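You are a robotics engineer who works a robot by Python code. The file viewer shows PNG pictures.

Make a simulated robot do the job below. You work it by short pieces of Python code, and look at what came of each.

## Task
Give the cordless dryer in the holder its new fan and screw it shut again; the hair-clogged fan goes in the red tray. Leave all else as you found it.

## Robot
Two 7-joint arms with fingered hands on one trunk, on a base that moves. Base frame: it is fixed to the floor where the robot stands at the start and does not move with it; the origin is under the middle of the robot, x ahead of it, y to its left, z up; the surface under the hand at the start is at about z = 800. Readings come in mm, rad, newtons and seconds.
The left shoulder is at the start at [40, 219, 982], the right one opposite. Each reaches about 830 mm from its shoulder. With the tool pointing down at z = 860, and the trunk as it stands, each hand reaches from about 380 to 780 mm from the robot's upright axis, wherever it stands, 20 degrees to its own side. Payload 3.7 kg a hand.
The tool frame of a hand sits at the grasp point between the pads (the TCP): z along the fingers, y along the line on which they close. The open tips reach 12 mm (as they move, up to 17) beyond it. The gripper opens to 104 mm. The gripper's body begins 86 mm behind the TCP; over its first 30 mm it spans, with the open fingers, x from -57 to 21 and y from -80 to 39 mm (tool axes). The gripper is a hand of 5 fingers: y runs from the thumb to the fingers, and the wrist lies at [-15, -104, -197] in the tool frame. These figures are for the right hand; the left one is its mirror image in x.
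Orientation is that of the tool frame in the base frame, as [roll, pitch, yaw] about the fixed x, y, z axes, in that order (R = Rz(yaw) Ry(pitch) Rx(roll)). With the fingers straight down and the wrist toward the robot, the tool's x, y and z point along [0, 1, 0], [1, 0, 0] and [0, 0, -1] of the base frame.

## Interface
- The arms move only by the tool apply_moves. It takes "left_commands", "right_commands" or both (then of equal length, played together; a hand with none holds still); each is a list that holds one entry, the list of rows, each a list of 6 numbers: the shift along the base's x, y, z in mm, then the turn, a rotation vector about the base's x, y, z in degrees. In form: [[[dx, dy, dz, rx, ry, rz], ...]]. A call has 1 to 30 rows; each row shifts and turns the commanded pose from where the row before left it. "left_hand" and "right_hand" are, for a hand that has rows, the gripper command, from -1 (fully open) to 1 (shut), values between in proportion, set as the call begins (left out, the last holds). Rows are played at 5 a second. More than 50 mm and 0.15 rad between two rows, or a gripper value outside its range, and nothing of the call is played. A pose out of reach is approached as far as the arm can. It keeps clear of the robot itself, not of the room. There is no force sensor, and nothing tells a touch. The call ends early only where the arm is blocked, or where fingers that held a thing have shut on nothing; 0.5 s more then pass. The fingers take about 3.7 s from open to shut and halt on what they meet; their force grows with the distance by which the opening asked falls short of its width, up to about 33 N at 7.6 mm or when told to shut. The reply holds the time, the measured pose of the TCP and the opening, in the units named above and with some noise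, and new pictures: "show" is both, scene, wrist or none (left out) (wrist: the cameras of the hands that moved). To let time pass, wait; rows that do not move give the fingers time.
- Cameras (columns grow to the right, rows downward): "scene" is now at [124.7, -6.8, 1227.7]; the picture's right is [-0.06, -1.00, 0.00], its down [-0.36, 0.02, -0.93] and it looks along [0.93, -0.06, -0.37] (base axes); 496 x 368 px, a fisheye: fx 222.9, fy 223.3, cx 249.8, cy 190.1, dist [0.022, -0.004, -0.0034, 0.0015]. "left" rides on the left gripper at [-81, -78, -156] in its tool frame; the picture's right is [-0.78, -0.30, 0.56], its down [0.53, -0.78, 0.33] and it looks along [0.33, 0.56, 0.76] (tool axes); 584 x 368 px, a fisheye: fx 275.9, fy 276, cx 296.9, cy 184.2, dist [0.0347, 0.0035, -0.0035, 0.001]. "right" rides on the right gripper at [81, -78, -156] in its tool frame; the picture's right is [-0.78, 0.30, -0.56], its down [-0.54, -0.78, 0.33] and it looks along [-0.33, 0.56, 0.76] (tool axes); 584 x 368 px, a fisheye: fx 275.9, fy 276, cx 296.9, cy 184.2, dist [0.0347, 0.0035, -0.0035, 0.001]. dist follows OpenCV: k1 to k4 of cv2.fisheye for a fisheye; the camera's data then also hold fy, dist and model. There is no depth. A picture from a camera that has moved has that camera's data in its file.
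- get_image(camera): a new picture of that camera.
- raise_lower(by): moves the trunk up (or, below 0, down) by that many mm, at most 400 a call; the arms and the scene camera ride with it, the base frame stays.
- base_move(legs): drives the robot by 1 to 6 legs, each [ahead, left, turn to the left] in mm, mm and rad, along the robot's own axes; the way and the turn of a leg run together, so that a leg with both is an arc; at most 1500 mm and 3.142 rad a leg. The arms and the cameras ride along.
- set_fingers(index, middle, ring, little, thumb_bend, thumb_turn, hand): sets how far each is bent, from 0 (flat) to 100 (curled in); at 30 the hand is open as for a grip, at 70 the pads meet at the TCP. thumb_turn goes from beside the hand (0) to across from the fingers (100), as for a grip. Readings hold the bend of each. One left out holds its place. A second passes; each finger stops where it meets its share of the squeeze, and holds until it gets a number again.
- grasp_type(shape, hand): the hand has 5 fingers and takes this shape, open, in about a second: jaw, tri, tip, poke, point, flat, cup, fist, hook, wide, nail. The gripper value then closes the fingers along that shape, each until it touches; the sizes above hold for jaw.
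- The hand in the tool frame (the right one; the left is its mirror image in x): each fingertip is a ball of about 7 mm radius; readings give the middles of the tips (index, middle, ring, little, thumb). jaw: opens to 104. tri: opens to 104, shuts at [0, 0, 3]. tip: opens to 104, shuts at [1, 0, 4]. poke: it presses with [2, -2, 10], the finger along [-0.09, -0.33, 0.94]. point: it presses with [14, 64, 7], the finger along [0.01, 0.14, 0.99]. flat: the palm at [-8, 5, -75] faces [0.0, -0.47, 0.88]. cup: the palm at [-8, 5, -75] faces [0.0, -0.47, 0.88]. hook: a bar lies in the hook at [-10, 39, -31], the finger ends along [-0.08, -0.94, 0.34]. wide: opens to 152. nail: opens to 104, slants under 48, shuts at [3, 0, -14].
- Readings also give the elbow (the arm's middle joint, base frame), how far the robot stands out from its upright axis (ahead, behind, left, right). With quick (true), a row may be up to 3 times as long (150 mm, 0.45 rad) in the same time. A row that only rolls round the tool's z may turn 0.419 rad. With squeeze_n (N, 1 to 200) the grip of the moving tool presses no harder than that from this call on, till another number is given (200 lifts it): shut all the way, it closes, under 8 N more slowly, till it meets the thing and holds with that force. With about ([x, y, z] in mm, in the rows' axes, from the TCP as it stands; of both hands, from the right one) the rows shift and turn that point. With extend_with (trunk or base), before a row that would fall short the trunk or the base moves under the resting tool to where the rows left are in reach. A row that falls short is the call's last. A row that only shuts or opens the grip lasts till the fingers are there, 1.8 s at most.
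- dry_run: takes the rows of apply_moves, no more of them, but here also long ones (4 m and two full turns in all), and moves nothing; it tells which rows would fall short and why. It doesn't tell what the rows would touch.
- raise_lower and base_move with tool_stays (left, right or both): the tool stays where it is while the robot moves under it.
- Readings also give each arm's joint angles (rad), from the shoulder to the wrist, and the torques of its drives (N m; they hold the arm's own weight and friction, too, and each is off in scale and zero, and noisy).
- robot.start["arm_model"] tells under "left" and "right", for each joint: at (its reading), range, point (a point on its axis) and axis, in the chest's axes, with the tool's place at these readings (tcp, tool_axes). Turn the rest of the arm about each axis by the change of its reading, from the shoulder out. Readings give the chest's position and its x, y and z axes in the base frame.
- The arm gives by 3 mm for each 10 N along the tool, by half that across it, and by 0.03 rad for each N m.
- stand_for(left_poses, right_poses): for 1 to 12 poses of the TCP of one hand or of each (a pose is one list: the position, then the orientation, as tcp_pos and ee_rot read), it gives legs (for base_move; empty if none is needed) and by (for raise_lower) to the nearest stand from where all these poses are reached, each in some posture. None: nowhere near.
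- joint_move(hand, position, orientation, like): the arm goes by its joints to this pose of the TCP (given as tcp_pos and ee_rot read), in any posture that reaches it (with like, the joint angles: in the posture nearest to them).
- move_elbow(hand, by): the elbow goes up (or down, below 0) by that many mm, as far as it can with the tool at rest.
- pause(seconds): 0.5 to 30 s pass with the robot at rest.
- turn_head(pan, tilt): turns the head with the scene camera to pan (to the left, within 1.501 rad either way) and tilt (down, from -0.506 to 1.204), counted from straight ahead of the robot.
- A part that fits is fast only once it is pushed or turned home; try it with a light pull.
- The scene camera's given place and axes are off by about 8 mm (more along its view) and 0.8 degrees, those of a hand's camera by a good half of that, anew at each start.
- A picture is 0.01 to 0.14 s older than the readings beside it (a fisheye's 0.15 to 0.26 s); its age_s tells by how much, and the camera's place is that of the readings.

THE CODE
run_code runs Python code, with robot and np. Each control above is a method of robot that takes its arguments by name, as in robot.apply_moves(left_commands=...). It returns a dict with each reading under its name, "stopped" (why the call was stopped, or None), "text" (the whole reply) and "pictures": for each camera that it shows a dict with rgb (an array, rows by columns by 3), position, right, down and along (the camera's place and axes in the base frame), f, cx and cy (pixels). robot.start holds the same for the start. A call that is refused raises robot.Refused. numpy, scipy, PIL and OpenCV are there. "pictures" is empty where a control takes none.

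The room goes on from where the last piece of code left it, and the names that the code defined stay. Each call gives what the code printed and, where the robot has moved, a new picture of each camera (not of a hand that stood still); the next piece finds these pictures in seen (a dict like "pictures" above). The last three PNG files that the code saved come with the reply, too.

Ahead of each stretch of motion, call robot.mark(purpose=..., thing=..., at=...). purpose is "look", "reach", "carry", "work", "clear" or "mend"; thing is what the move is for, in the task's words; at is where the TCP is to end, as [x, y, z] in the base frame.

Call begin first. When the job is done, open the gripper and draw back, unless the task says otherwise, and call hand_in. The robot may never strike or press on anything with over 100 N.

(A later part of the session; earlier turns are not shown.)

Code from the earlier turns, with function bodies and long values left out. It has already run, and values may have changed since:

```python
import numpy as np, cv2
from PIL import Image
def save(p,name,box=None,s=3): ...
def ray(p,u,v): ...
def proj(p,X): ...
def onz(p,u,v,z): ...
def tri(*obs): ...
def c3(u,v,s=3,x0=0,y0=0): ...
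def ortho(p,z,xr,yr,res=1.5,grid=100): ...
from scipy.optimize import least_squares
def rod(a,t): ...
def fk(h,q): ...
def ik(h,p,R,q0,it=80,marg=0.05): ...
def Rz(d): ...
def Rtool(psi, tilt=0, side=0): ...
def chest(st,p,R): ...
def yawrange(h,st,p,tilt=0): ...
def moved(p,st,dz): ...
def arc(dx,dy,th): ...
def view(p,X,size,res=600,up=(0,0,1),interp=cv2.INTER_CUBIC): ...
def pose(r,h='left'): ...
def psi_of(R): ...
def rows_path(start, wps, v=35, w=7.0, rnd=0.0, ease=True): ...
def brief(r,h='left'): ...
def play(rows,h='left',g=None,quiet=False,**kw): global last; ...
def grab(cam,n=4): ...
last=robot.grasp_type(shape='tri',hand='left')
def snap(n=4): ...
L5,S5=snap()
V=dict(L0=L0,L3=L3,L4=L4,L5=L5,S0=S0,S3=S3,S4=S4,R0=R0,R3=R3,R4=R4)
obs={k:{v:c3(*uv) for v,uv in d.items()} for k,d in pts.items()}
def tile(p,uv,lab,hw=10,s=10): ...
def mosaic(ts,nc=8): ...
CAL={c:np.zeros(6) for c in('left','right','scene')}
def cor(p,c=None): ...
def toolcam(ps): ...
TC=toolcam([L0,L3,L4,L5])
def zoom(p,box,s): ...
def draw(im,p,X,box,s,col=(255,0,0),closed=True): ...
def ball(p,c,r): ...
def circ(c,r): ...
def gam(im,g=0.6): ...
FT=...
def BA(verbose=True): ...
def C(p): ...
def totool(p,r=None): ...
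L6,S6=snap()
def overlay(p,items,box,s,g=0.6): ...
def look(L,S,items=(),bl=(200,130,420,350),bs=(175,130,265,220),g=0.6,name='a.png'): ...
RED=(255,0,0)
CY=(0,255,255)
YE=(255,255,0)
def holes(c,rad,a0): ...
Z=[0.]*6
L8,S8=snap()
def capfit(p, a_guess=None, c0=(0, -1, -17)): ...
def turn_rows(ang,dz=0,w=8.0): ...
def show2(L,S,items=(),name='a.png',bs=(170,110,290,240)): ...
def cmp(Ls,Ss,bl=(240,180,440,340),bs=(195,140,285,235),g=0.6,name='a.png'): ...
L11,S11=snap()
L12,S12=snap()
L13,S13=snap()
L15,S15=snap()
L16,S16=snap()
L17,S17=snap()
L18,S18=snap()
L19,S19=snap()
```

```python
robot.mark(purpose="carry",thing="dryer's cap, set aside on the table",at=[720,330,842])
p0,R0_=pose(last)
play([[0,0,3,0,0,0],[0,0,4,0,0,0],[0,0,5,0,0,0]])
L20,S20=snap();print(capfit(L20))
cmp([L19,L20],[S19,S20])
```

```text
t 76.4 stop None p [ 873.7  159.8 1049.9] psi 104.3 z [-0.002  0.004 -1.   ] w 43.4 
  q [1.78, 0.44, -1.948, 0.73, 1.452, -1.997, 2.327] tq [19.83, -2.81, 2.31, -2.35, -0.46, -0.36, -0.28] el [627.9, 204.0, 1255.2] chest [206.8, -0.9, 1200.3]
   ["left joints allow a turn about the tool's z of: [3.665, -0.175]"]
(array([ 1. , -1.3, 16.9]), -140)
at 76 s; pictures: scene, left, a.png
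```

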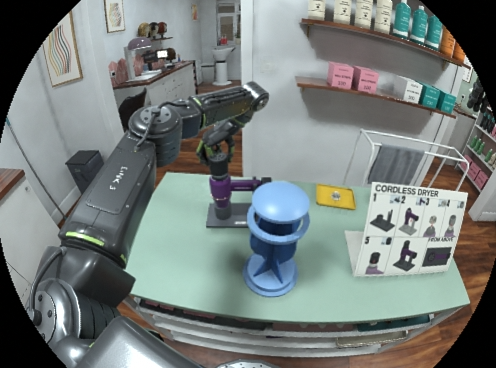

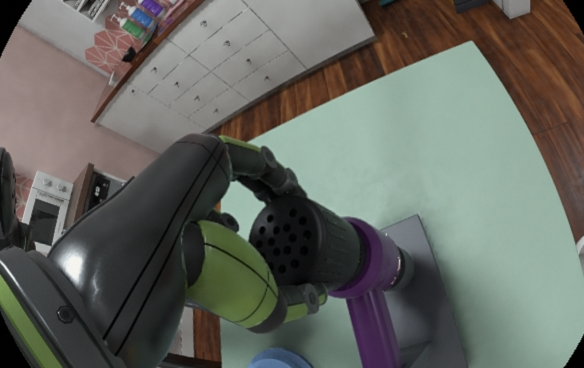

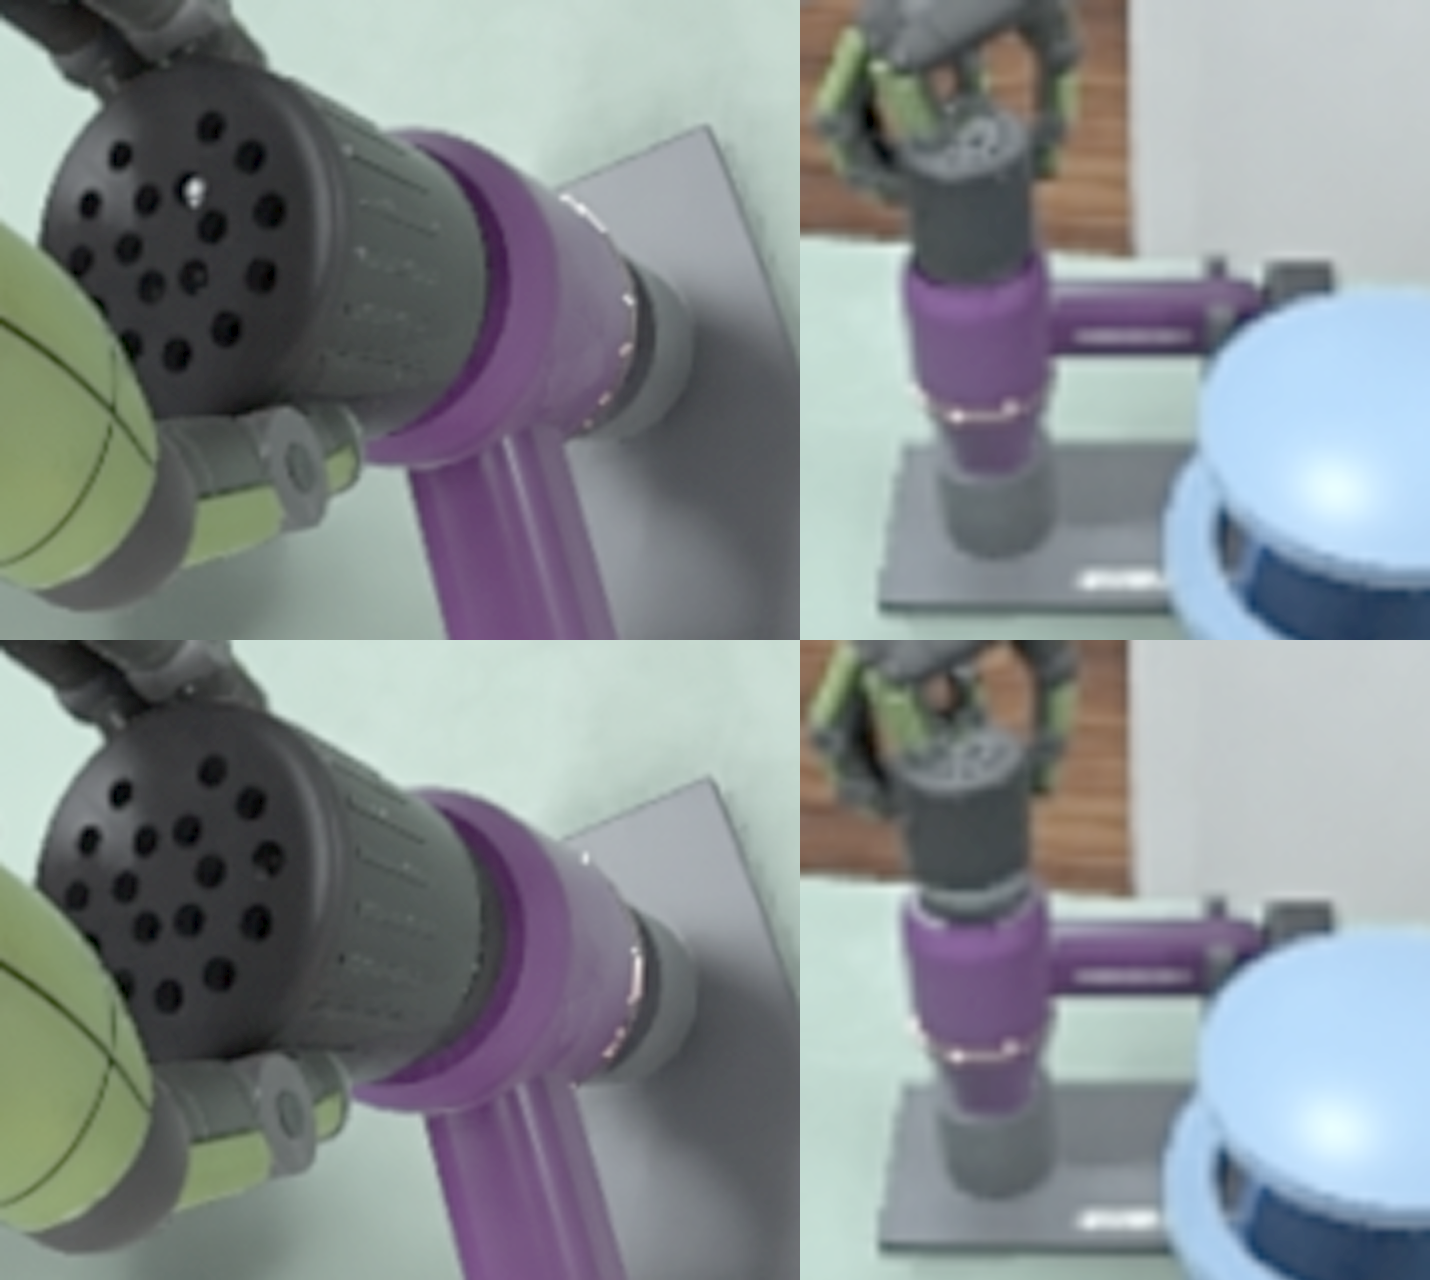

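```python
from scipy.ndimage import map_coordinates as mc
def samp(img,uv):
    return np.stack([mc(img[...,k].astype(np.float32),[uv[...,1],uv[...,0]],order=1,mode='nearest') for k in range(3)],-1)
def isgreen(c):return (c[...,1]>c[...,0]+12)&(c[...,1]>c[...,2]+3)&(c[...,2]>c[...,0])&(c[...,1]>85)
def edgepts(p,A,B,inward,test,n=80,hw=3.5):
    c=C(p);t=np.linspace(0.03,0.97,n)[:,None];X=A+(B-A)*t;u=proj(c,X);u2=proj(c,X+(B-A)*1e-3);ui=proj(c,X+inward)
    tg=u2-u;tg/=np.linalg.norm(tg,axis=1)[:,None];nr=np.stack([-tg[:,1],tg[:,0]],1);nr*=np.sign(((ui-u)*nr).sum(1))[:,None]
    H,W=p['rgb'].shape[:2];s=np.arange(-hw,hw+.01,0.25);pr=samp(p['rgb'],u[:,None]+nr[:,None]*s[None,:,None]);out=[]
    for i in range(n):
        if not(6<u[i,0]<W-6 and 6<u[i,1]<H-6) or np.hypot(u[i,0]-p['cx'],u[i,1]-p['cy'])>1.08*p['f']:continue
        a,b=pr[i,0],pr[i,-1]
        if not test(b,a):continue
        f=(pr[i]-a)@(b-a)/((b-a)@(b-a));k=np.where(f<0.5)[0][-1]
        if k<4 or k>len(s)-6:continue
        out.append(u[i]+nr[i]*(s[k]+0.25*(0.5-f[k])/(f[k+1]-f[k])))
    out=np.array(out)
    if len(out)<8:return None
    D=rays(c,out)
    best=None
    for it in range(60):
        i,j=np.random.choice(len(D),2,replace=False);nn=np.cross(D[i],D[j]);nn/=np.linalg.norm(nn);ok=np.abs(D@nn)*p['f']<0.35
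        if best is None or ok.sum()>best.sum():best=ok
    return out[best] if best.sum()>=8 else None
def rays(p,uv):return np.array([ray(p,*u)[1] for u in uv])
def camrays(p,uv):
    q=dict(p);q['right'],q['down'],q['along']=np.eye(3);return rays(q,uv)
V.update(L6=L6,L8=L8,L11=L11,L12=L12,L15=L15,L18=L18,L19=L19,L20=L20,L13=L13,S5=S5,S12=S12,S20=S20)
def rect(x):
    cx,cy,a,hx,hy,z=x;R=Rz(a);return np.array([[cx,cy,z]])+np.array([[-hx,hy,0],[-hx,-hy,0],[hx,-hy,0],[hx,hy,0]])@R.T
RECT=dict(table=np.array([812,-136,-0.9,307,643,806.]),holder=np.array([879,112,7.3,58,107.3,815.]))
def collect(names):
    E=[]
    for v in names:
        p=V[v]
        for rn,x in RECT.items():
            Q=rect(x);cen=Q.mean(0)
            for e in range(4):
                A,B=Q[e],Q[(e+1)%4];inw=cen-(A+B)/2;inw/=np.linalg.norm(inw)
                if (C(p)['position']-A)@inw<0:continue
                test=(lambda i,o:isgreen(i) and not isgreen(o) and np.linalg.norm(i-o)>25) if rn=='table' else (lambda i,o:isgreen(o) and not isgreen(i) and np.linalg.norm(i-o)>25)
                u=edgepts(p,A,B,inw,test,n=160 if rn=='table' else 50)
                if u is not None:E.append((v,rn,e,camrays(p,u)))
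    return E
E=collect(V);print([(v,rn[0],e,len(d)) for v,rn,e,d in E])
for k in('hFL','hFR','hBL','tBR','rack'):obs.pop(k,None)
obs['cap']['L6']=c3(333,440,4,200,130)
def BA2():
    names=list(obs);X0=[tri(*[(C(V[v]),*uv) for v,uv in obs[k].items()])[0] for k in names]
    vs=sorted({v for d in obs.values() for v in d}|{e[0] for e in E});nv=len(vs);n0=30+6*nv
    per={v:([i for i,k in enumerate(names) if v in obs[k]],np.array([obs[k][v] for k in names if v in obs[k]])) for v in vs}
    def res(x,det=False):
        cs=dict(left=x[:6],right=x[6:12],scene=x[12:18]);Q=dict(table=rect(x[18:24]),holder=rect(x[24:30]));D=x[30:n0].reshape(-1,6);X=x[n0:].reshape(-1,3)
        o=[x[:6]/[3,3,8,.4,.4,.4],x[6:12]/[3,3,8,.4,.4,.4],x[12:18]/[5,5,10,.6,.6,.6],(D/[.6,.6,.6,.1,.1,.1]).ravel()];Cs={}
        for j,v in enumerate(vs):
            Cs[v]=cor(V[v],cs[V[v]['cam']]+D[j])
            if per[v][0]:o.append(((proj(Cs[v],X[per[v][0]])-per[v][1])/0.45).ravel())
        for v,rn,e,d in E:
            c=Cs[v];nn=np.cross(Q[rn][e]-c['position'],Q[rn][(e+1)%4]-c['position']);nn/=np.linalg.norm(nn)
            r_=d@np.array([c['right']@nn,c['down']@nn,c['along']@nn])*c['f'];o.append(r_/(0.2*np.sqrt(len(d)/2)))
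            if det:print((v,rn[0],e,round(float(r_.mean()),2)),end=' ')
        c=cor(TC,cs['left'])
        for f,uv,s in FT:o.append((proj(c,f)[0]-uv)/s)
        return np.concatenate(o)
    s=least_squares(res,np.r_[CAL['left'],CAL['right'],CAL['scene'],RECT['table'],RECT['holder'],np.zeros(6*nv),np.ravel(X0)],loss='soft_l1',f_scale=2,max_nfev=12);x=s.x;sd=np.sqrt(np.diag(np.linalg.pinv(s.jac.T@s.jac)))
    res(x,True);print()
    for i,c in enumerate(('left','right','scene')):CAL[c]=x[6*i:6*i+6];print(c,CAL[c],sd[6*i:6*i+6])
    RECT['table'],RECT['holder']=x[18:24],x[24:30];print(RECT,sd[18:30])
    for j,v in enumerate(vs):V[v]['d']=x[30+6*j:36+6*j]
    XP={k:x[n0+3*i:n0+3+3*i] for i,k in enumerate(names)}
    for i,k in enumerate(names):print(k,XP[k].round(1),sd[n0+3*i:n0+3+3*i].round(1),{v:round(float(np.linalg.norm(proj(C(V[v]),XP[k])[0]-uv)),1) for v,uv in obs[k].items()})
    print('tips',s.fun[-2*len(FT):].round(1));return XP
XP=BA2()
```

```text
[('L0', 't', 2, 41), ('L0', 't', 3, 37), ('L0', 'h', 1, 50), ('L0', 'h', 2, 27), ('L0', 'h', 3, 50), ('L3', 't', 2, 58), ('L3', 't', 3, 125), ('L3', 'h', 1, 50), ('L3', 'h', 3, 50), ('L4', 't', 0, 31), ('L4', 't', 1, 56), ('L4', 't', 2, 59), ('L4', 't', 3, 36), ('L4', 'h', 3, 29), ('L5', 't', 0, 27), ('L5', 't', 1, 74), ('L5', 't', 2, 35), ('L5', 'h', 1, 19), ('L5', 'h', 2, 10), ('S0', 't', 1, 56), ('S0', 't', 2, 40), ('S0', 't', 3, 155), ('S0', 'h', 2, 23), ('S0', 'h', 3, 47), ('S3', 't', 2, 30), ('S3', 't', 3, 160), ('S3', 'h', 2, 23), ('S3', 'h', 3, 50), ('S4', 't', 1, 47), ('S4', 't', 2, 26), ('S4', 't', 3, 139), ('S4', 'h', 2, 21), ('S4', 'h', 3, 50), ('R0', 't', 1, 45), ('R0', 't', 2, 11), ('R0', 'h', 3, 35), ('R3', 't', 1, 40), ('R3', 't', 2, 52), ('R3', 't', 3, 109), ('R3', 'h', 2, 20), ('R3', 'h', 3, 45), ('R4',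 't', 0, 76), ('R4', 't', 1, 34), ('R4', 't', 2, 69), ('L6', 't', 1, 62), ('L6', 't', 2, 27), ('L6', 'h', 1, 19), ('L8', 't', 2, 28), ('L8', 'h', 3, 27), ('L11', 't', 0, 10), ('L11', 't', 2, 44), ('L11', 't', 3, 141), ('L11', 'h', 3, 19), ('L12', 't', 0, 25), ('L12', 't', 1, 58), ('L12', 't', 2, 24), ('L12', 'h', 1, 19), ('L15', 't', 0, 31), ('L15', 't', 1, 61), ('L15', 't', 2, 24), ('L15', 'h', 1, 20), ('L18', 't', 0, 32), ('L18', 't', 1, 57), ('L18', 'h', 1, 18), ('L19', 't', 2, 45), ('L19', 't', 3, 142), ('L19', 'h', 3, 20), ('L20', 't', 0, 16), ('L20', 't', 2, 46), ('L20', 't', 3, 141), ('L20', 'h', 3, 20), ('L13', 't', 2, 17), ('L13', 't', 3, 92), ('L13', 'h', 3, 8), ('S5', 't', 1, 46), ('S5', 't', 2, 27), ('S5', 't', 3, 132), ('S5', 'h', 2, 20), ('S5', 'h', 3, 50), ('S12', 't', 1, 47), ('S12', 't', 2, 26), ('S12', 't', 3, 138), ('S12', 'h', 2, 20), ('S12', 'h', 3, 48), ('S20', 't', 1, 47), ('S20', 't', 2, 30), ('S20', 't', 3, 48), ('S20', 'h', 2, 20), ('S20', 'h', 3, 50)]
('L0', 't', 2, 0.01) ('L0', 't', 3, 0.05) ('L0', 'h', 1, -0.15) ('L0', 'h', 2, 0.01) ('L0', 'h', 3, 0.01) ('L3', 't', 2, -0.06) ('L3', 't', 3, 0.04) ('L3', 'h', 1, -0.04) ('L3', 'h', 3, -0.1) ('L4', 't', 0, -0.11) ('L4', 't', 1, -0.26) ('L4', 't', 2, -0.06) ('L4', 't', 3, -0.07) ('L4', 'h', 3, -0.12) ('L5', 't', 0, -0.18) ('L5', 't', 1, 0.1) ('L5', 't', 2, -0.16) ('L5', 'h', 1, 0.09) ('L5', 'h', 2, -0.24) ('S0', 't', 1, 0.07) ('S0', 't', 2, -0.03) ('S0', 't', 3, -0.1) ('S0', 'h', 2, 0.15) ('S0', 'h', 3, 0.13) ('S3', 't', 2, -0.01) ('S3', 't', 3, -0.1) ('S3', 'h', 2, 0.07) ('S3', 'h', 3, 0.1) ('S4', 't', 1, -0.04) ('S4', 't', 2, -0.06) ('S4', 't', 3, -0.13) ('S4', 'h', 2, 0.15) ('S4', 'h', 3, 0.01) ('R0', 't', 1, 0.08) ('R0', 't', 2, 0.14) ('R0', 'h', 3, 0.15) ('R3', 't', 1, 0.04) ('R3', 't', 2, 0.12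) ('R3', 't', 3, -0.17) ('R3', 'h', 2, -0.12) ('R3', 'h', 3, 0.18) ('R4', 't', 0, -0.25) ('R4', 't', 1, -0.05) ('R4', 't', 2, -0.26) ('L6', 't', 1, -0.05) ('L6', 't', 2, -0.03) ('L6', 'h', 1, 0.09) ('L8', 't', 2, 0.02) ('L8', 'h', 3, -0.02) ('L11', 't', 0, 0.29) ('L11', 't', 2, 0.19) ('L11', 't', 3, 0.08) ('L11', 'h', 3, -0.11) ('L12', 't', 0, 0.11) ('L12', 't', 1, 0.12) ('L12', 't', 2, 0.05) ('L12', 'h', 1, -0.1) ('L15', 't', 0, 0.09) ('L15', 't', 1, -0.02) ('L15', 't', 2, 0.02) ('L15', 'h', 1, 0.02) ('L18', 't', 0, 0.08) ('L18', 't', 1, -0.11) ('L18', 'h', 1, 0.06) ('L19', 't', 2, 0.0) ('L19', 't', 3, 0.07) ('L19', 'h', 3, -0.09) ('L20', 't', 0, 0.08) ('L20', 't', 2, -0.01) ('L20', 't', 3, -0.21) ('L20', 'h', 3, 0.15) ('L13', 't', 2, -0.14) ('L13', 't', 3, 0.24) ('L13', 'h', 3, -0.22) ('S5', 't', 1, -0.0) ('S5', 't', 2, -0.07) ('S5', 't', 3, -0.09) ('S5', 'h', 2, 0.1) ('S5', 'h', 3, 0.07) ('S12', 't', 1, 0.0) ('S12', 't', 2, -0.02) ('S12', 't', 3, -0.11) ('S12', 'h', 2, 0.05) ('S12', 'h', 3, 0.1) ('S20', 't', 1, 0.01) ('S20', 't', 2, -0.07) ('S20', 't', 3, -0.15) ('S20', 'h', 2, 0.1) ('S20', 'h', 3, 0.13) 
left [ 0.359 -4.497  8.838 -0.625 -0.213 -0.586] [0.387 0.441 0.688 0.082 0.068 0.099]
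right [ 0.859  2.092  2.266  0.373  0.184 -0.342] [1.434 1.4   1.252 0.132 0.104 0.11 ]
scene [-0.479  0.359 -3.019 -0.072 -0.218 -0.55 ] [1.701 1.396 1.451 0.09  0.122 0.09 ]
{'table': array([ 817.843, -142.252,   -0.278,  312.108,  654.913,  796.749]), 'holder': array([278.437,  34.508,   7.307, 671.656, 111.57 , 808.984])} [0.747 0.968 0.119 0.727 1.382 1.095 0.52  2.037 0.194 0.375 0.298 1.084]
cBL [ 845.8 -295.9  802.2] [1.3 1.2 1.7] {'L4': 0.3, 'L5': 0.4, 'S4': 0.4, 'S0': 1.2, 'R0': 0.3, 'R4': 0.6}
cFL [ 654.2 -296.2  802. ] [1.2 1.2 1.6] {'L0': 1.2, 'L4': 0.8, 'L5': 0.9, 'S0': 0.1, 'S4': 0.4, 'R0': 0.4, 'R4': 0.3}
cTL [ 803.3 -295.3 1067. ] [1.3 1.1 1.5] {'L4': 0.5, 'R4': 0.3, 'S4': 0.9, 'R0': 0.7}
cap [ 876.8  160.4 1039.8] [0.6 0.5 0.9] {'L0': 0.3, 'L4': 0.9, 'L5': 0.4, 'S4': 0.1, 'S0': 0.1, 'L6': 0.3}
fin [624.9  23.  823.7] [0.8 0.8 1.6] {'L0': 1.0, 'L5': 0.8, 'R0': 0.6, 'S4': 0.3}
fin2 [708.9   8.  823.8] [0.8 1.  1.9] {'L0': 0.4, 'L5': 0.1}
tips [ 0.6 -0.4  0.4 -0.7  0.1 -0.6 -0.9 -1.1  1.2 -0.7]
at 76 s; pictures: none, as the robot has not moved
```

```python
def toolover(p,items,box=(230,170,410,340),s=6,g=0.6):
    im=gam(zoom(p,box,s),g);tc=cor(TC)
    for X,col in items:draw(im,tc,X,np.array(box),s,col)
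    return im
for p in(L6,L19,L20):print(capfit(p,c0=(0,-1,-16)))
c=capfit(L20,c0=(0,-1,-16.5))[0];c6=capfit(L6,c0=(0,-1,-16))[0]
Image.fromarray(np.hstack([toolover(L20,[(circ([c[0],c[1],-14.5],28.5),RED),(circ([c[0],c[1],34.5],28.5),CY)]),toolover(L6,[(circ([c6[0],c6[1],-14],28.5),RED),(circ([c6[0],c6[1],35],28.5),CY)])])).save('a.png')
p0,R0_=pose(last)
CAPSPOT=np.array([730,330.])
rowsA=rows_path((p0,Rtool(104.4)),[([p0[0],p0[1],1098],Rtool(80))],v=9,w=5)
rowsB=rows_path(([p0[0],p0[1],1098],Rtool(80)),[([820,230,1095],Rtool(60)),([*CAPSPOT,900],Rtool(20)),([*CAPSPOT,842],Rtool(20))],rnd=1.0)
print(len(rowsA),len(rowsB),robot.dry_run(left_commands=[rowsA+rowsB])['text'])
```

```text
(array([ 1.4, -1. , 16.7]), -176)
(array([ 1.5, -1.2, 14.2]), -145)
(array([ 2.2, -1.1, 16.9]), -140)
7 13 every row is in reach
left fingertips at the last pose, as now bent (base frame): [[763.0, 333.0, 837.0], [758.0, 349.0, 837.0], [717.0, 352.0, 907.0], [713.0, 363.0, 912.0], [698.0, 320.0, 838.0]]
at 76 s; pictures: scene
```

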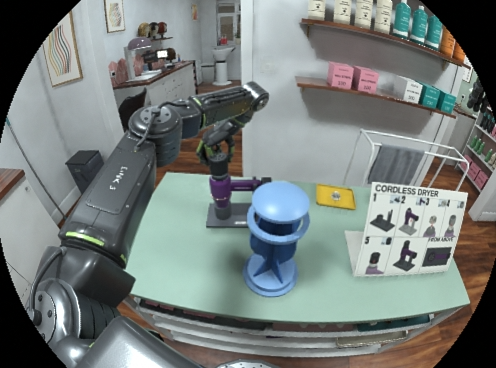

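View /workdir/runs/start0/a.png

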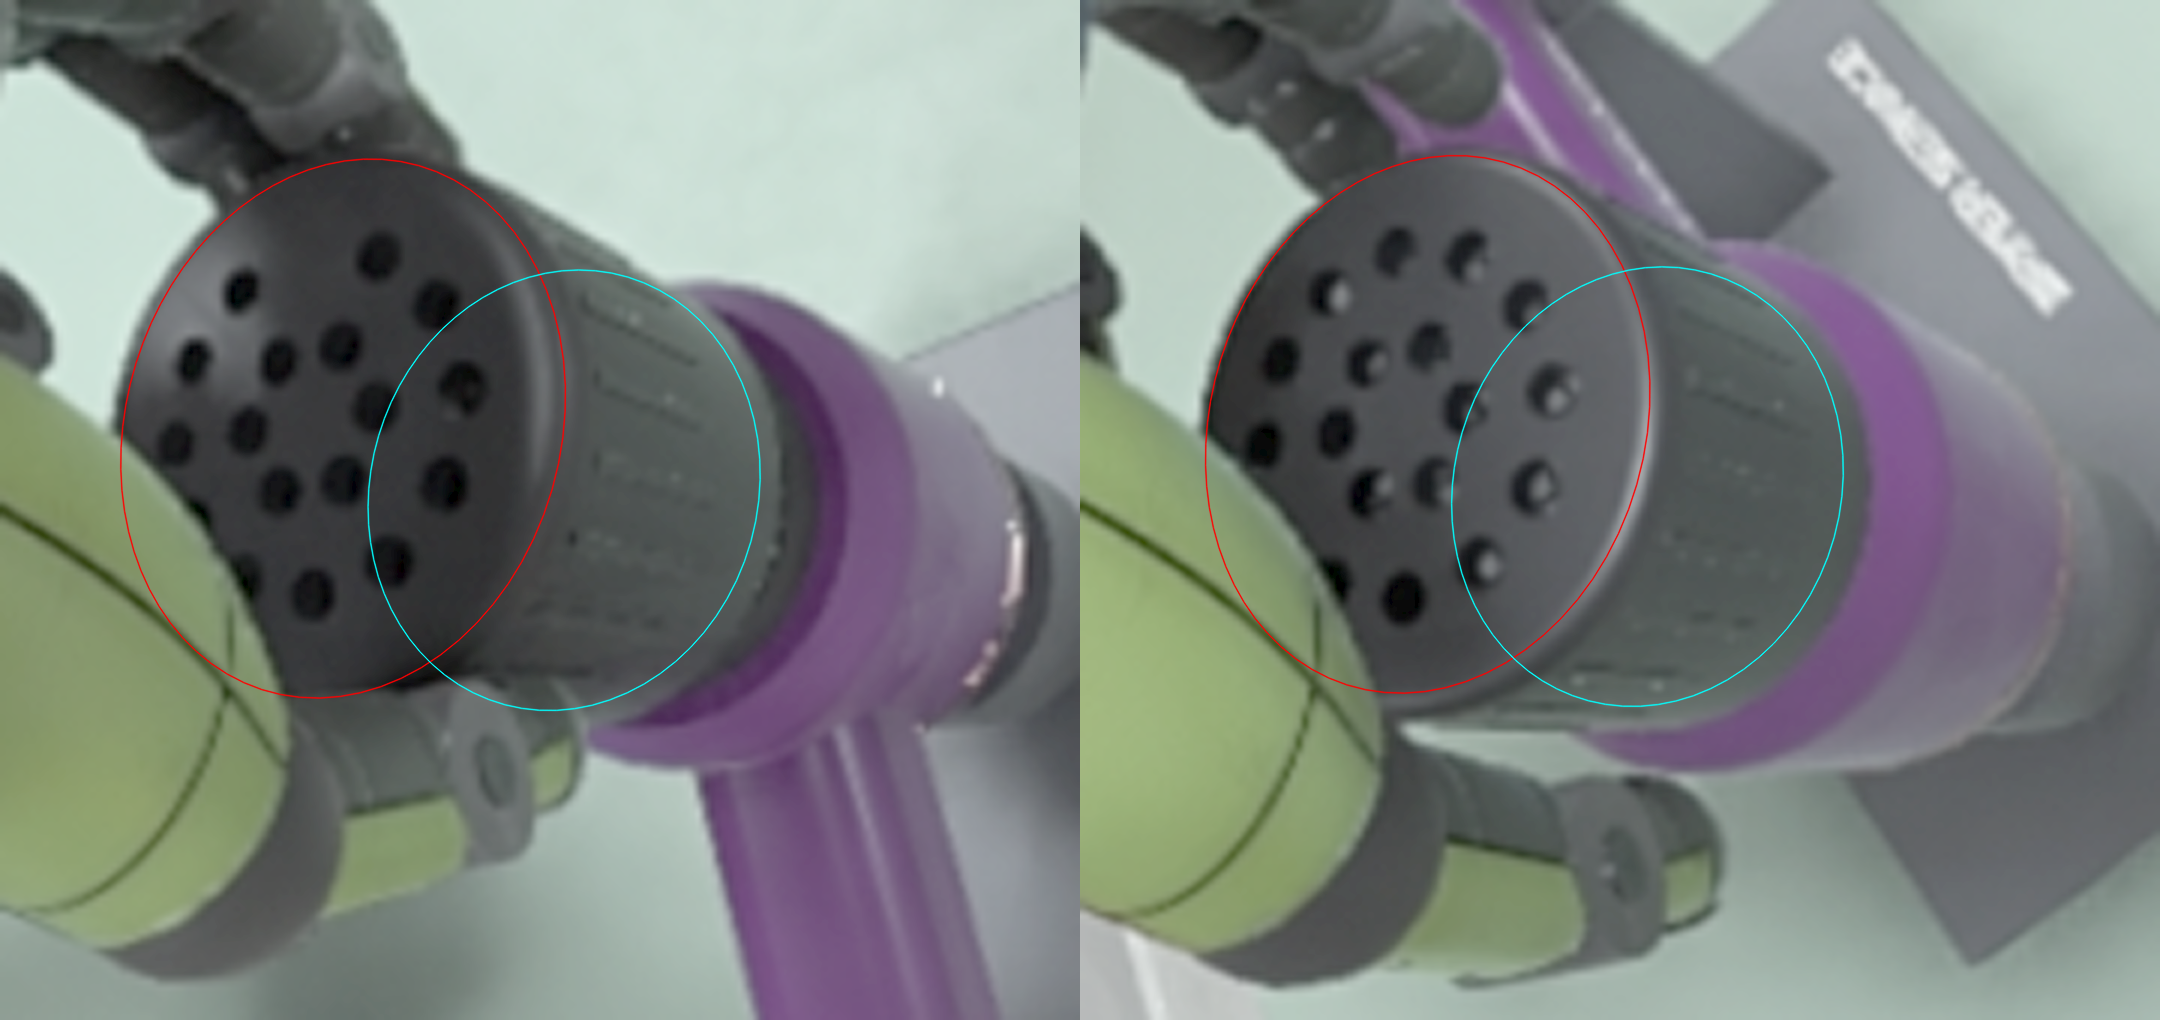

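```python
robot.mark(purpose="carry",thing="dryer's cap, set aside on the table",at=[730,330,836])
play(rowsA)
L21,S21=snap();print(capfit(L21))
show2(L21,S21)
```

```text
t 78.2 stop None p [ 874.9  159.5 1096.7] psi 80.4 z [ 0.004 -0.    -1.   ] w 43.4 
  q [1.939, 0.574, -1.974, 1.059, 1.379, -1.902, 2.082] tq [18.66, -4.4, 4.46, -1.82, -0.56, -0.31, -0.22] el [612.6, 252.5, 1294.8] chest [206.6, -0.7, 1200.6]
   ["left joints allow a turn about the tool's z of: [3.142, -0.524]"]
(array([ -2.2,   0.1, 126.2]), -86)
at 78 s; pictures: scene, left, a.png
```

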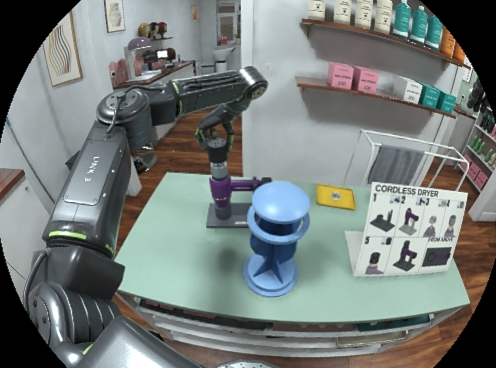

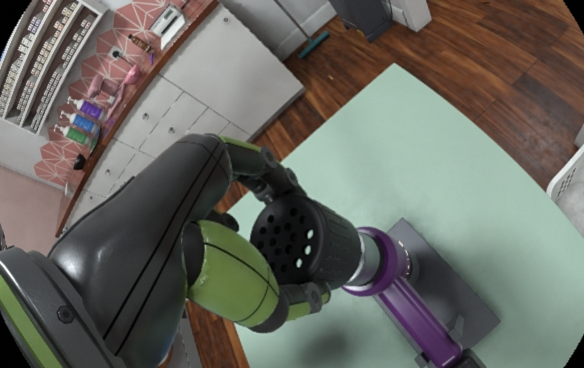

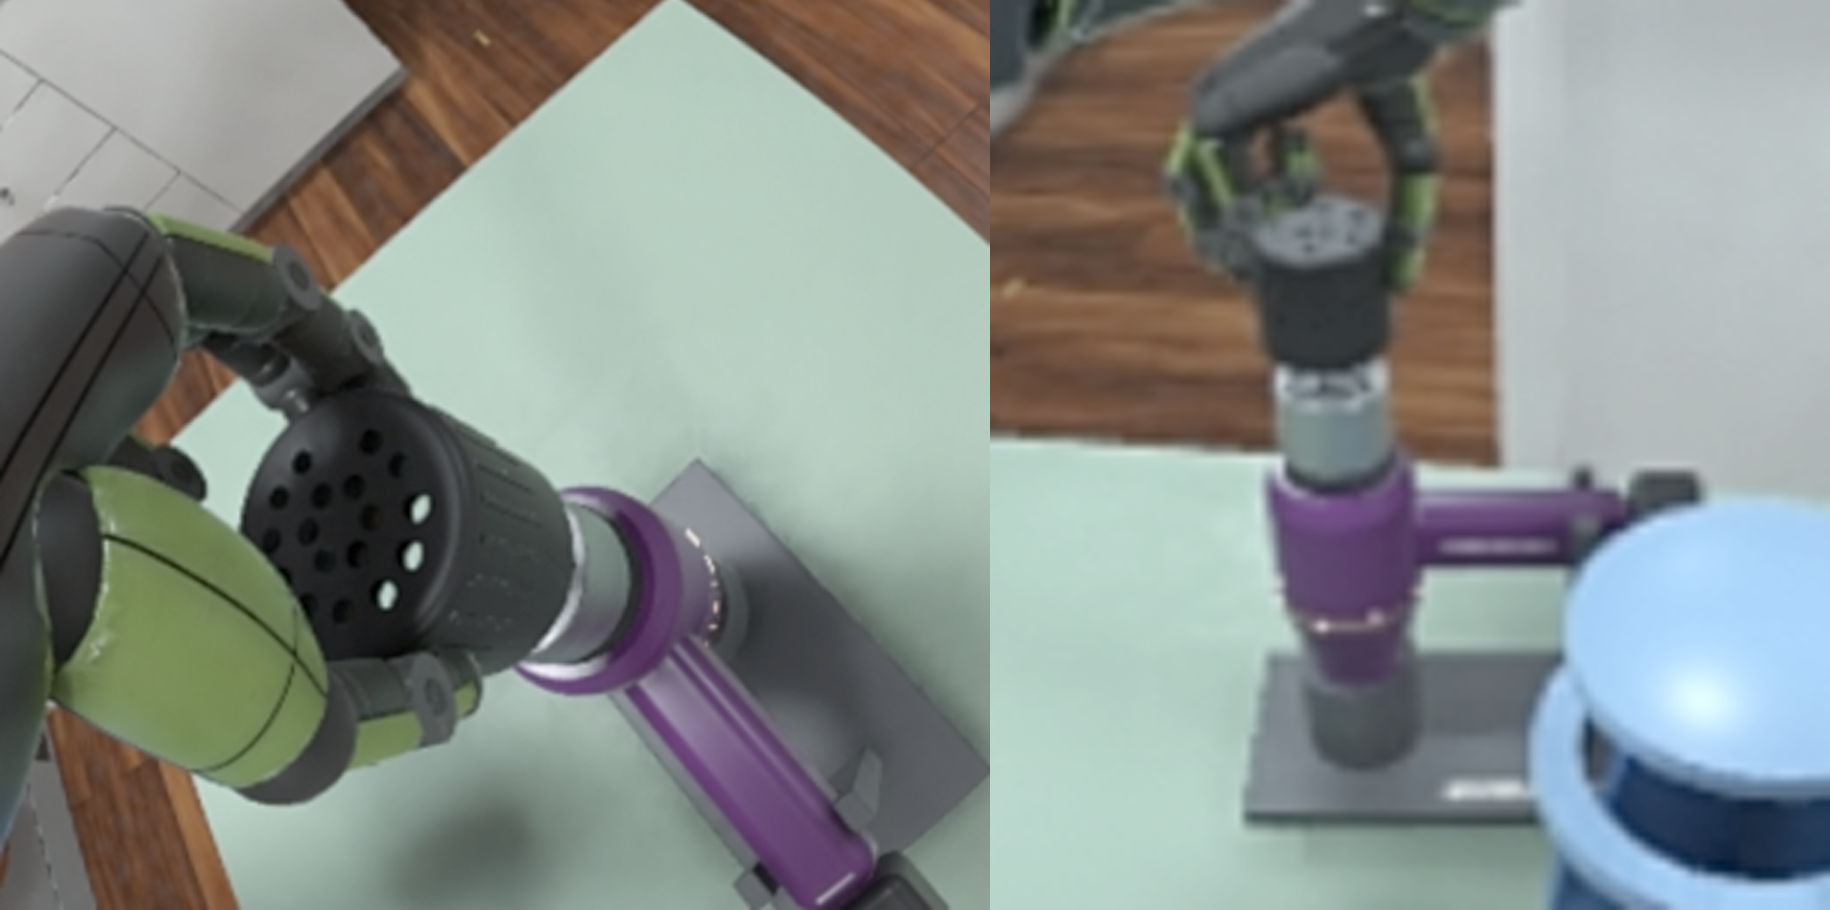

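```python
play(rowsB)
L22,S22=snap();print(capfit(L22))
play([[0,0,-3,0,0,0],[0,0,-2,0,0,0],[0,0,-1.5,0,0,0]])
L23,S23=snap();print(capfit(L23))
cmp([L22,L23],[S22,S23],bs=(130,200,220,295))
```

```text
t 81.3 stop None p [729.3 332.7 840.7] psi 20.3 z [-0.005 -0.001 -1.   ] w 43.4 
  q [1.712, 1.56, -2.286, 1.984, 0.555, -0.941, 1.627] tq [7.32, -4.19, 5.36, 0.22, -0.55, 0.04, -0.26] el [442.3, 483.2, 1191.4] chest [204.8, 1.3, 1199.4]
   ["left joints allow a turn about the tool's z of: [0.524, -1.92]"]
(array([ 0.6, -1.8, 15.1]), -122)
t 82.3 stop None p [728.8 330.6 837. ] psi 20.3 z [ 0.002 -0.001 -1.   ] w 43.4 
  q [1.696, 1.546, -2.293, 1.976, 0.532, -0.929, 1.658] tq [4.76, -3.6, 3.6, 0.45, -0.28, 0.31, -0.29] el [447.3, 482.2, 1188.8] chest [204.3, 0.8, 1199.5]
   ["left joints allow a turn about the tool's z of: [0.524, -1.92]"]
(array([ 0.6, -1.7, 15. ]), -127)
at 82 s; pictures: scene, left, a.png
```

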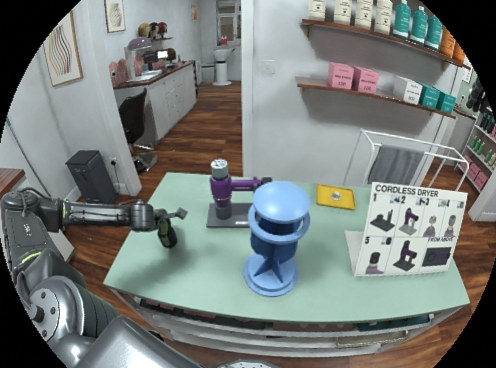

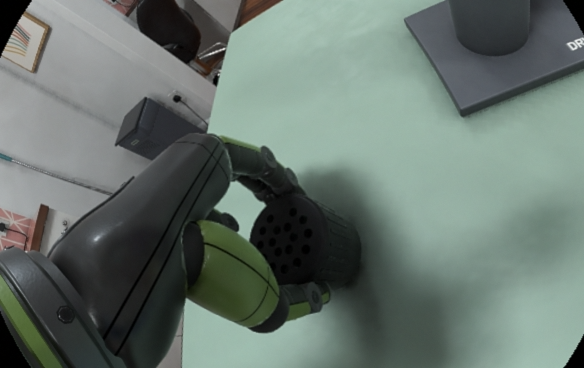

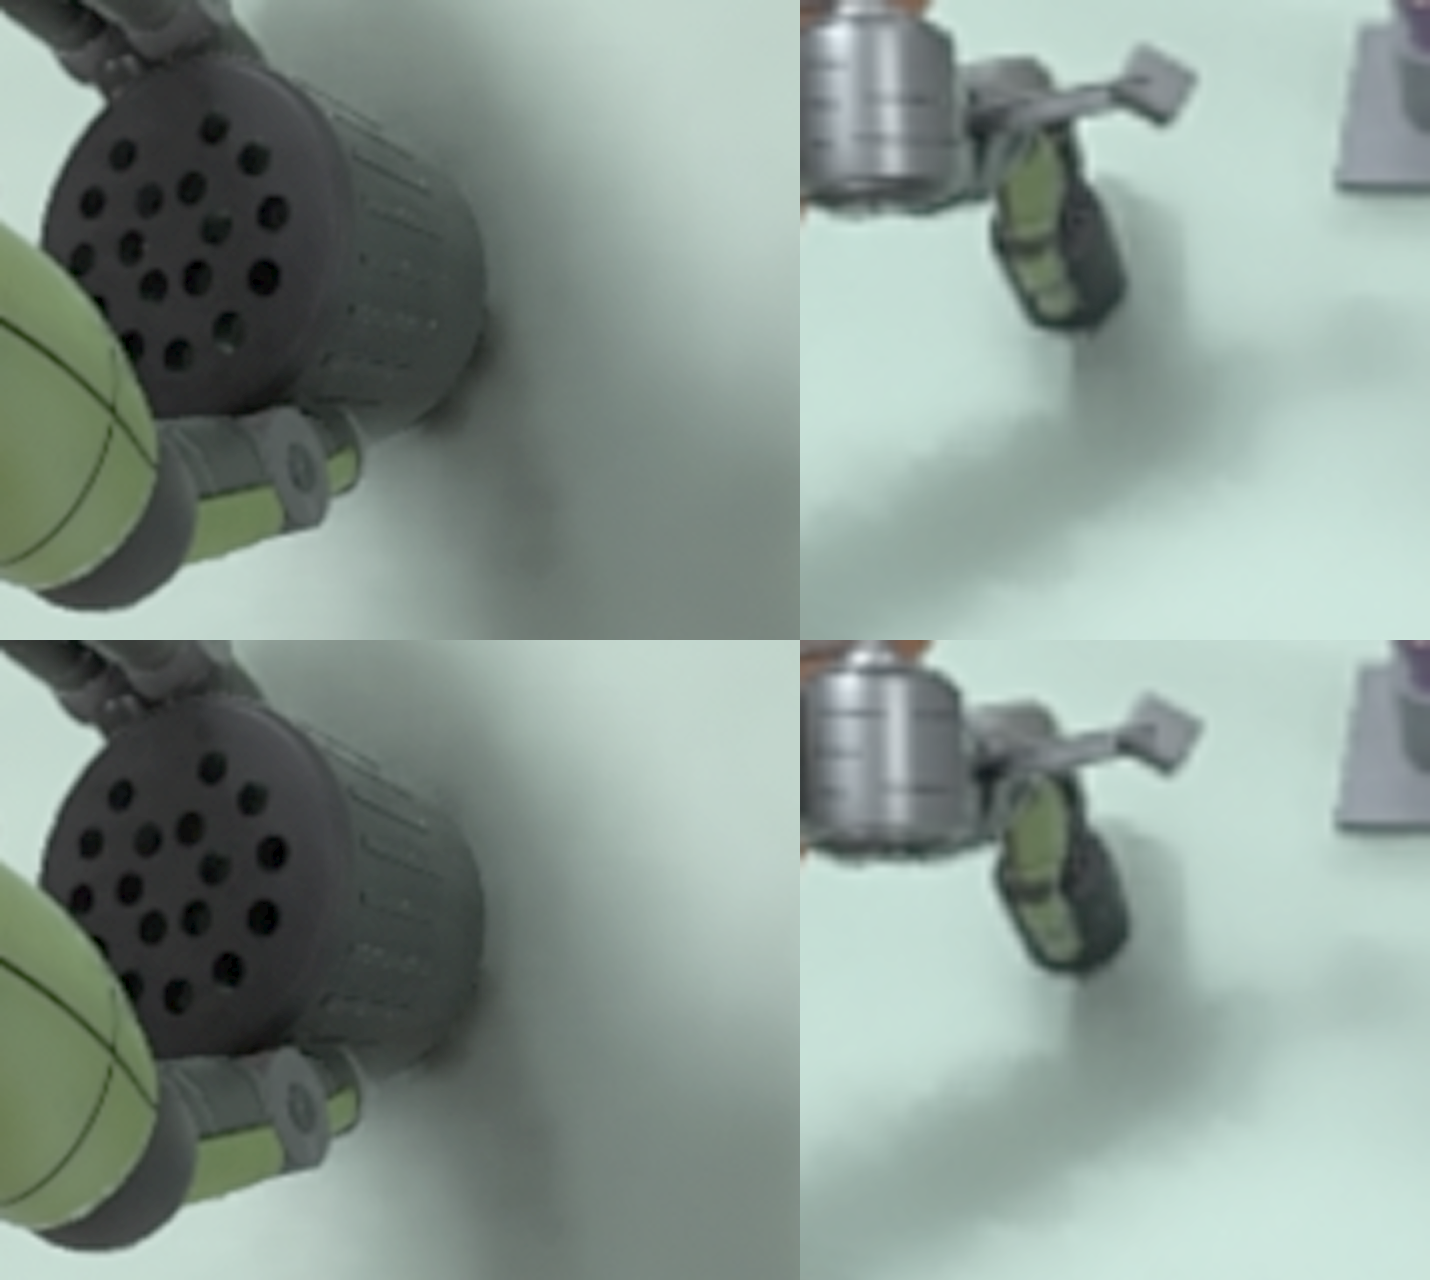

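```python
robot.mark(purpose="clear",thing="dryer's cap",at=[729,331,900])
play([Z],g=-0.55)
L24,S24=snap();print(capfit(L24));capdown=pose(last)
robot.mark(purpose="reach",thing="sleeve over the fan",at=[875,160,1022])
p0,R0_=pose(last)
play(rows_path((p0,R0_),[([p0[0],p0[1],900],Rtool(15)),([790,260,1075],Rtool(-30)),([875,160,1075],Rtool(-55))],rnd=1.0))
L25,S25=snap()
show2(L25,S25,[(circ([876.8,160.4,1036],25),RED)])
cmp([L23,L24],[S23,S25],bs=(130,200,220,295),name='b.png')
```

```text
t 84.6 stop None p [731.1 329.7 834.9] psi 20.3 z [-0.003 -0.001 -1.   ] w 81.0 
  q [1.693, 1.543, -2.295, 1.974, 0.531, -0.927, 1.663] tq [6.22, -4.22, 4.86, 0.71, -0.67, 0.19, -0.22] el [447.3, 482.3, 1192.1] chest [205.0, 1.2, 1199.4]
   ["left joints allow a turn about the tool's z of: [0.524, -1.92]"]
(array([  2.2,  -0.8, 344.7]), -101)
t 87.9 stop None p [ 873.8  160.6 1074.5] psi -55.3 z [ 0.001 -0.007 -1.   ] w 81.0 
  q [1.754, 1.075, -1.618, 1.269, 1.901, -1.112, -0.468] tq [14.58, -3.92, 5.97, -0.45, 0.21, 0.84, -0.18] el [562.3, 388.8, 1232.9] chest [207.2, 1.1, 1203.9]
   ["left joints allow a turn about the tool's z of: [0.873, -2.967]"]
at 88 s; pictures: scene, left, a.png, b.png
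```

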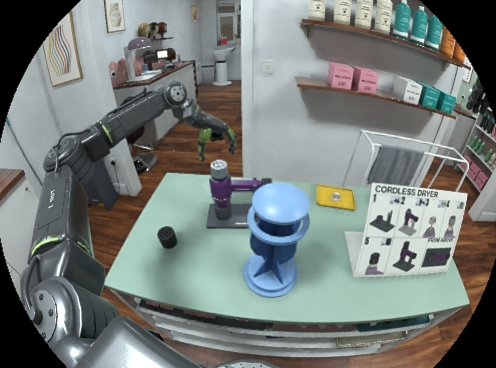

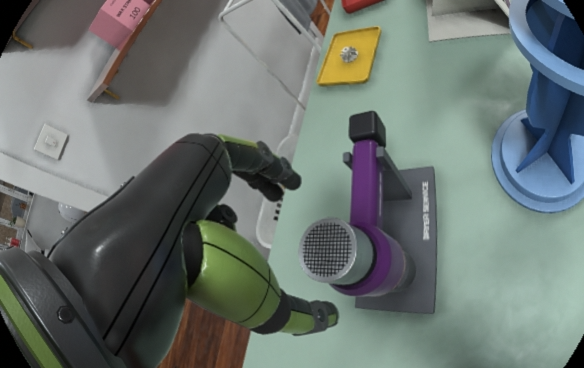

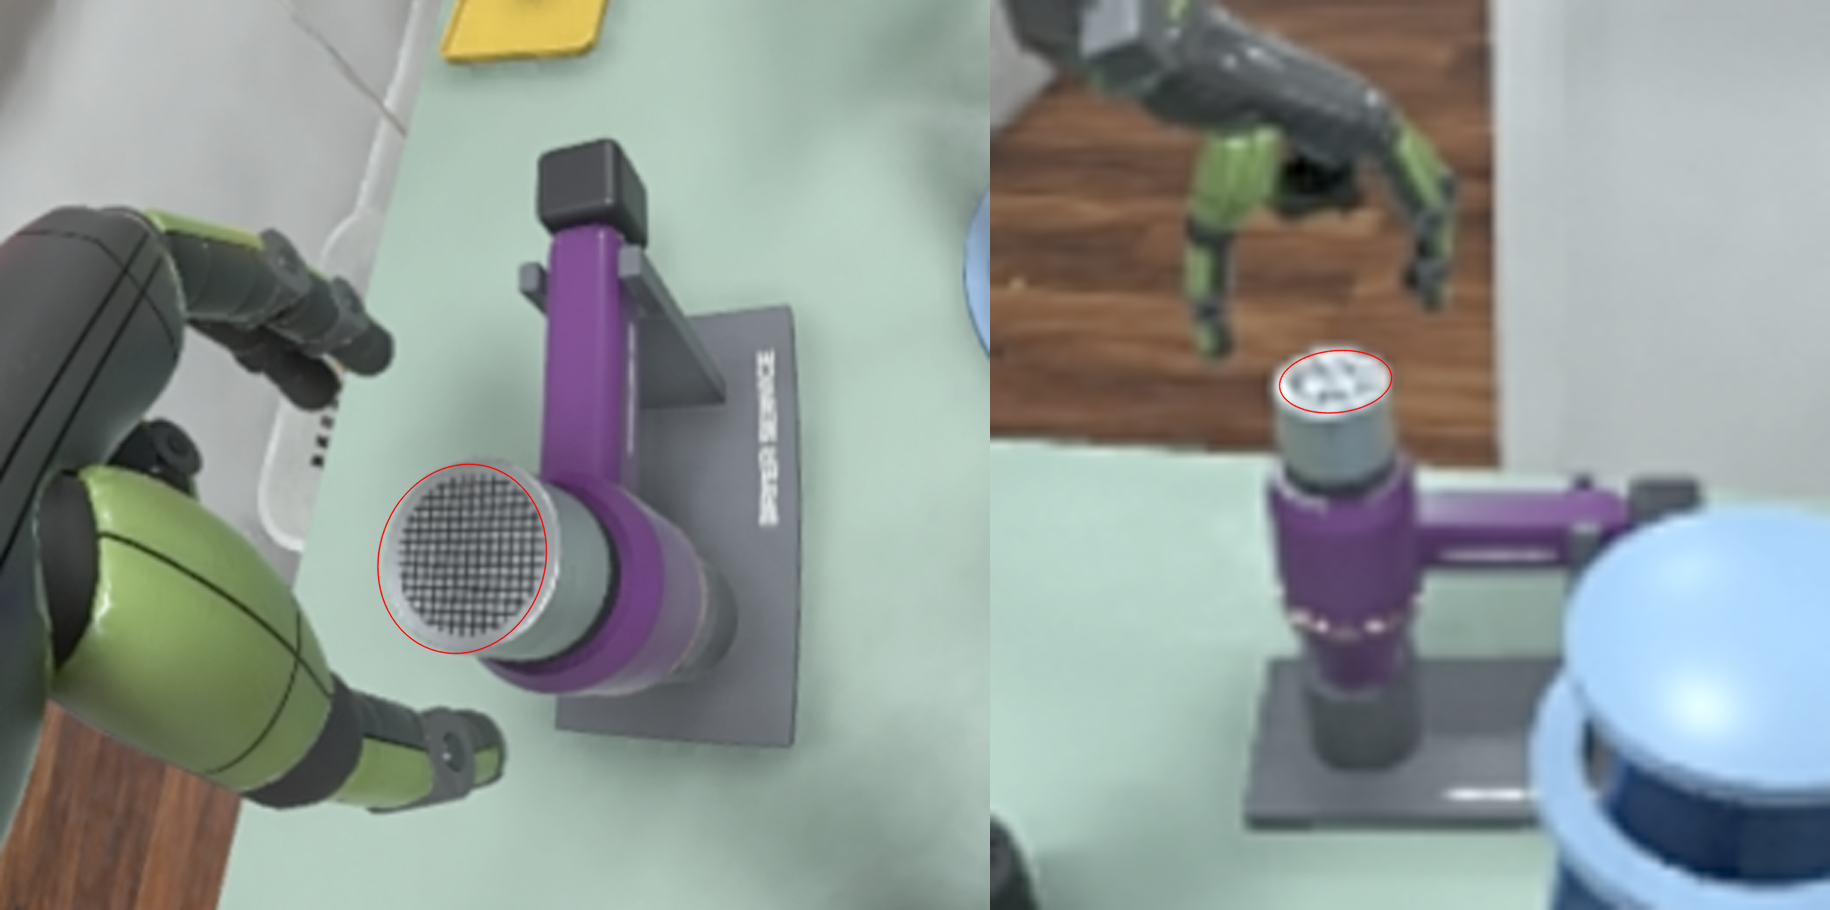

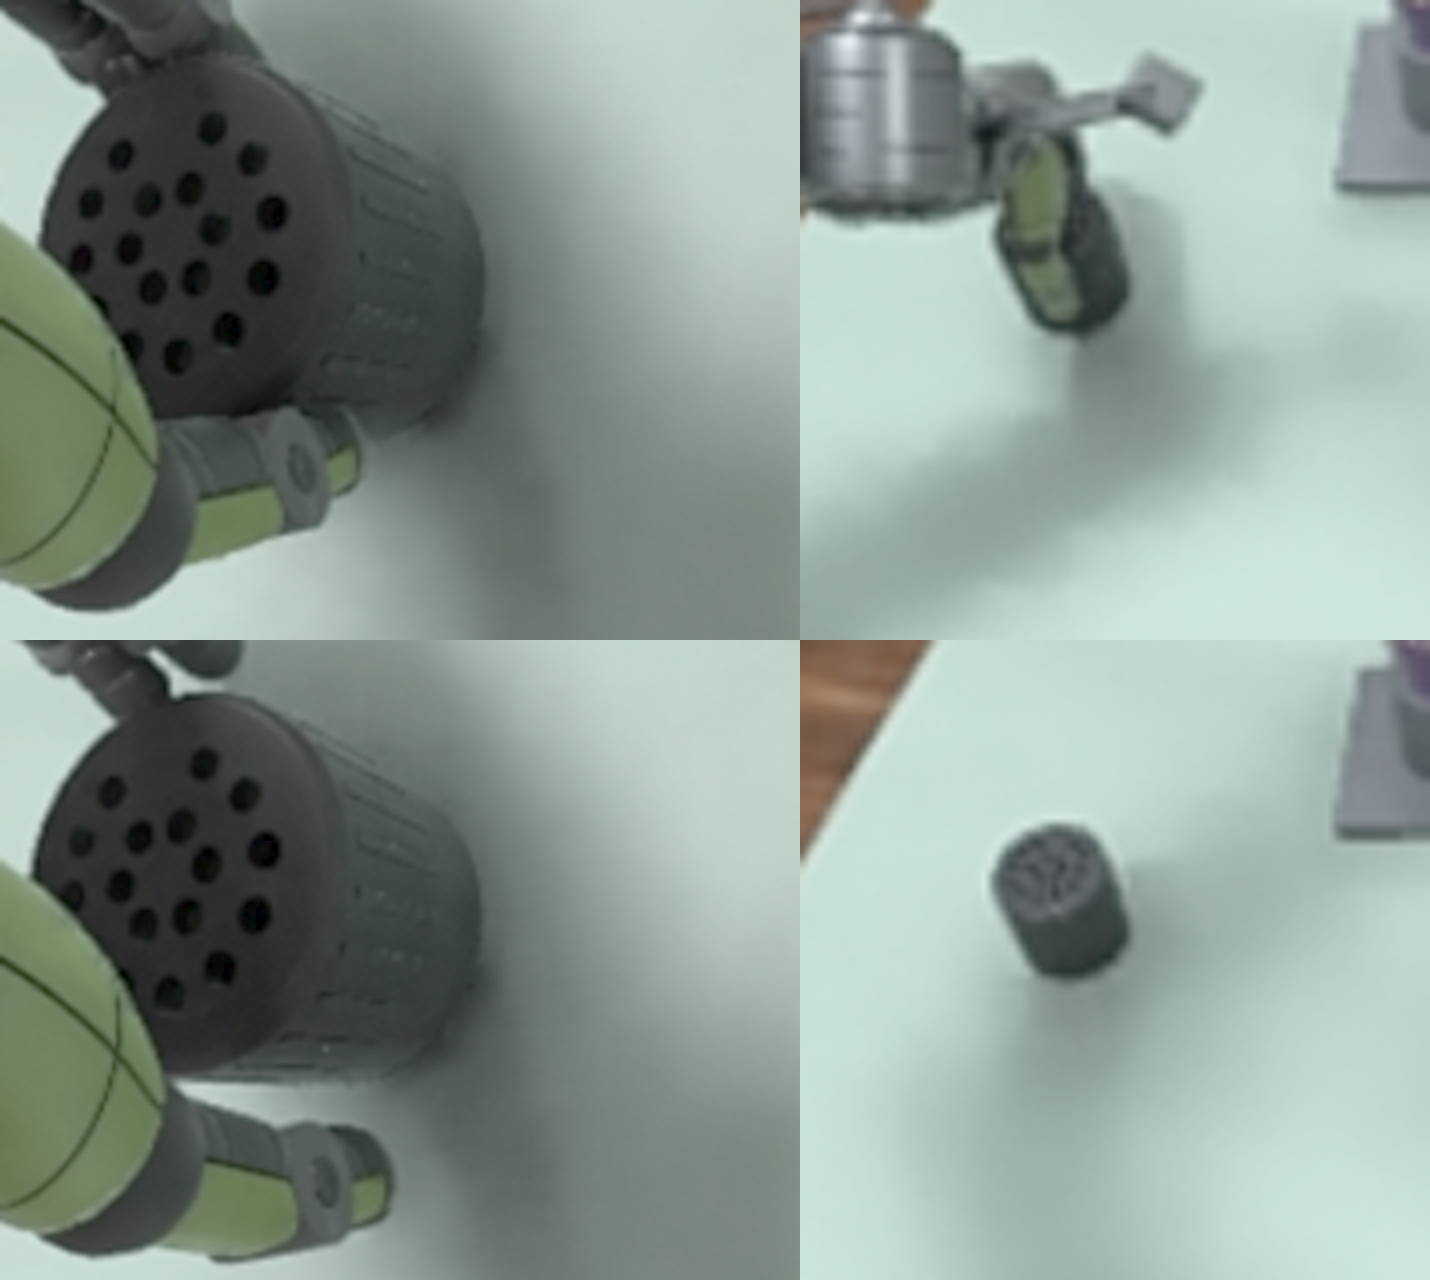

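```python
play(rows_path(([875,160,1075],Rtool(-55)),[([874.5,160,1021],Rtool(-55))],v=14),g=-0.35)
L26,S26=snap()
it=[(circ([874.5,160,1035],26),RED),(circ([874.5,160,997],26),CY),(circ([874.5,160,987],26),YE)]
Image.fromarray(np.hstack([overlay(L25,[],(280,190,420,320),6,0.8),overlay(L26,[],(245,185,385,315),6,0.8)])).save('a.png')
Image.fromarray(np.hstack([overlay(L25,it,(280,190,420,320),5,0.8),overlay(L26,it,(245,185,385,315),5,0.8),overlay(S26,it,(187,135,252,200),10,0.8)])).save('b.png')
```

```text
t 89.6 stop None p [ 873.4  161.3 1020.9] psi -55.3 z [ 0.003 -0.006 -1.   ] w 70.1 
  q [1.637, 1.093, -1.618, 1.297, 1.89, -0.998, -0.494] tq [14.41, -2.7, 5.9, -0.54, 0.26, 0.8, -0.29] el [561.5, 393.2, 1212.6] chest [207.1, 1.1, 1203.9]
   ["left joints allow a turn about the tool's z of: [0.873, -2.967]"]
at 90 s; pictures: scene, left, a.png
```

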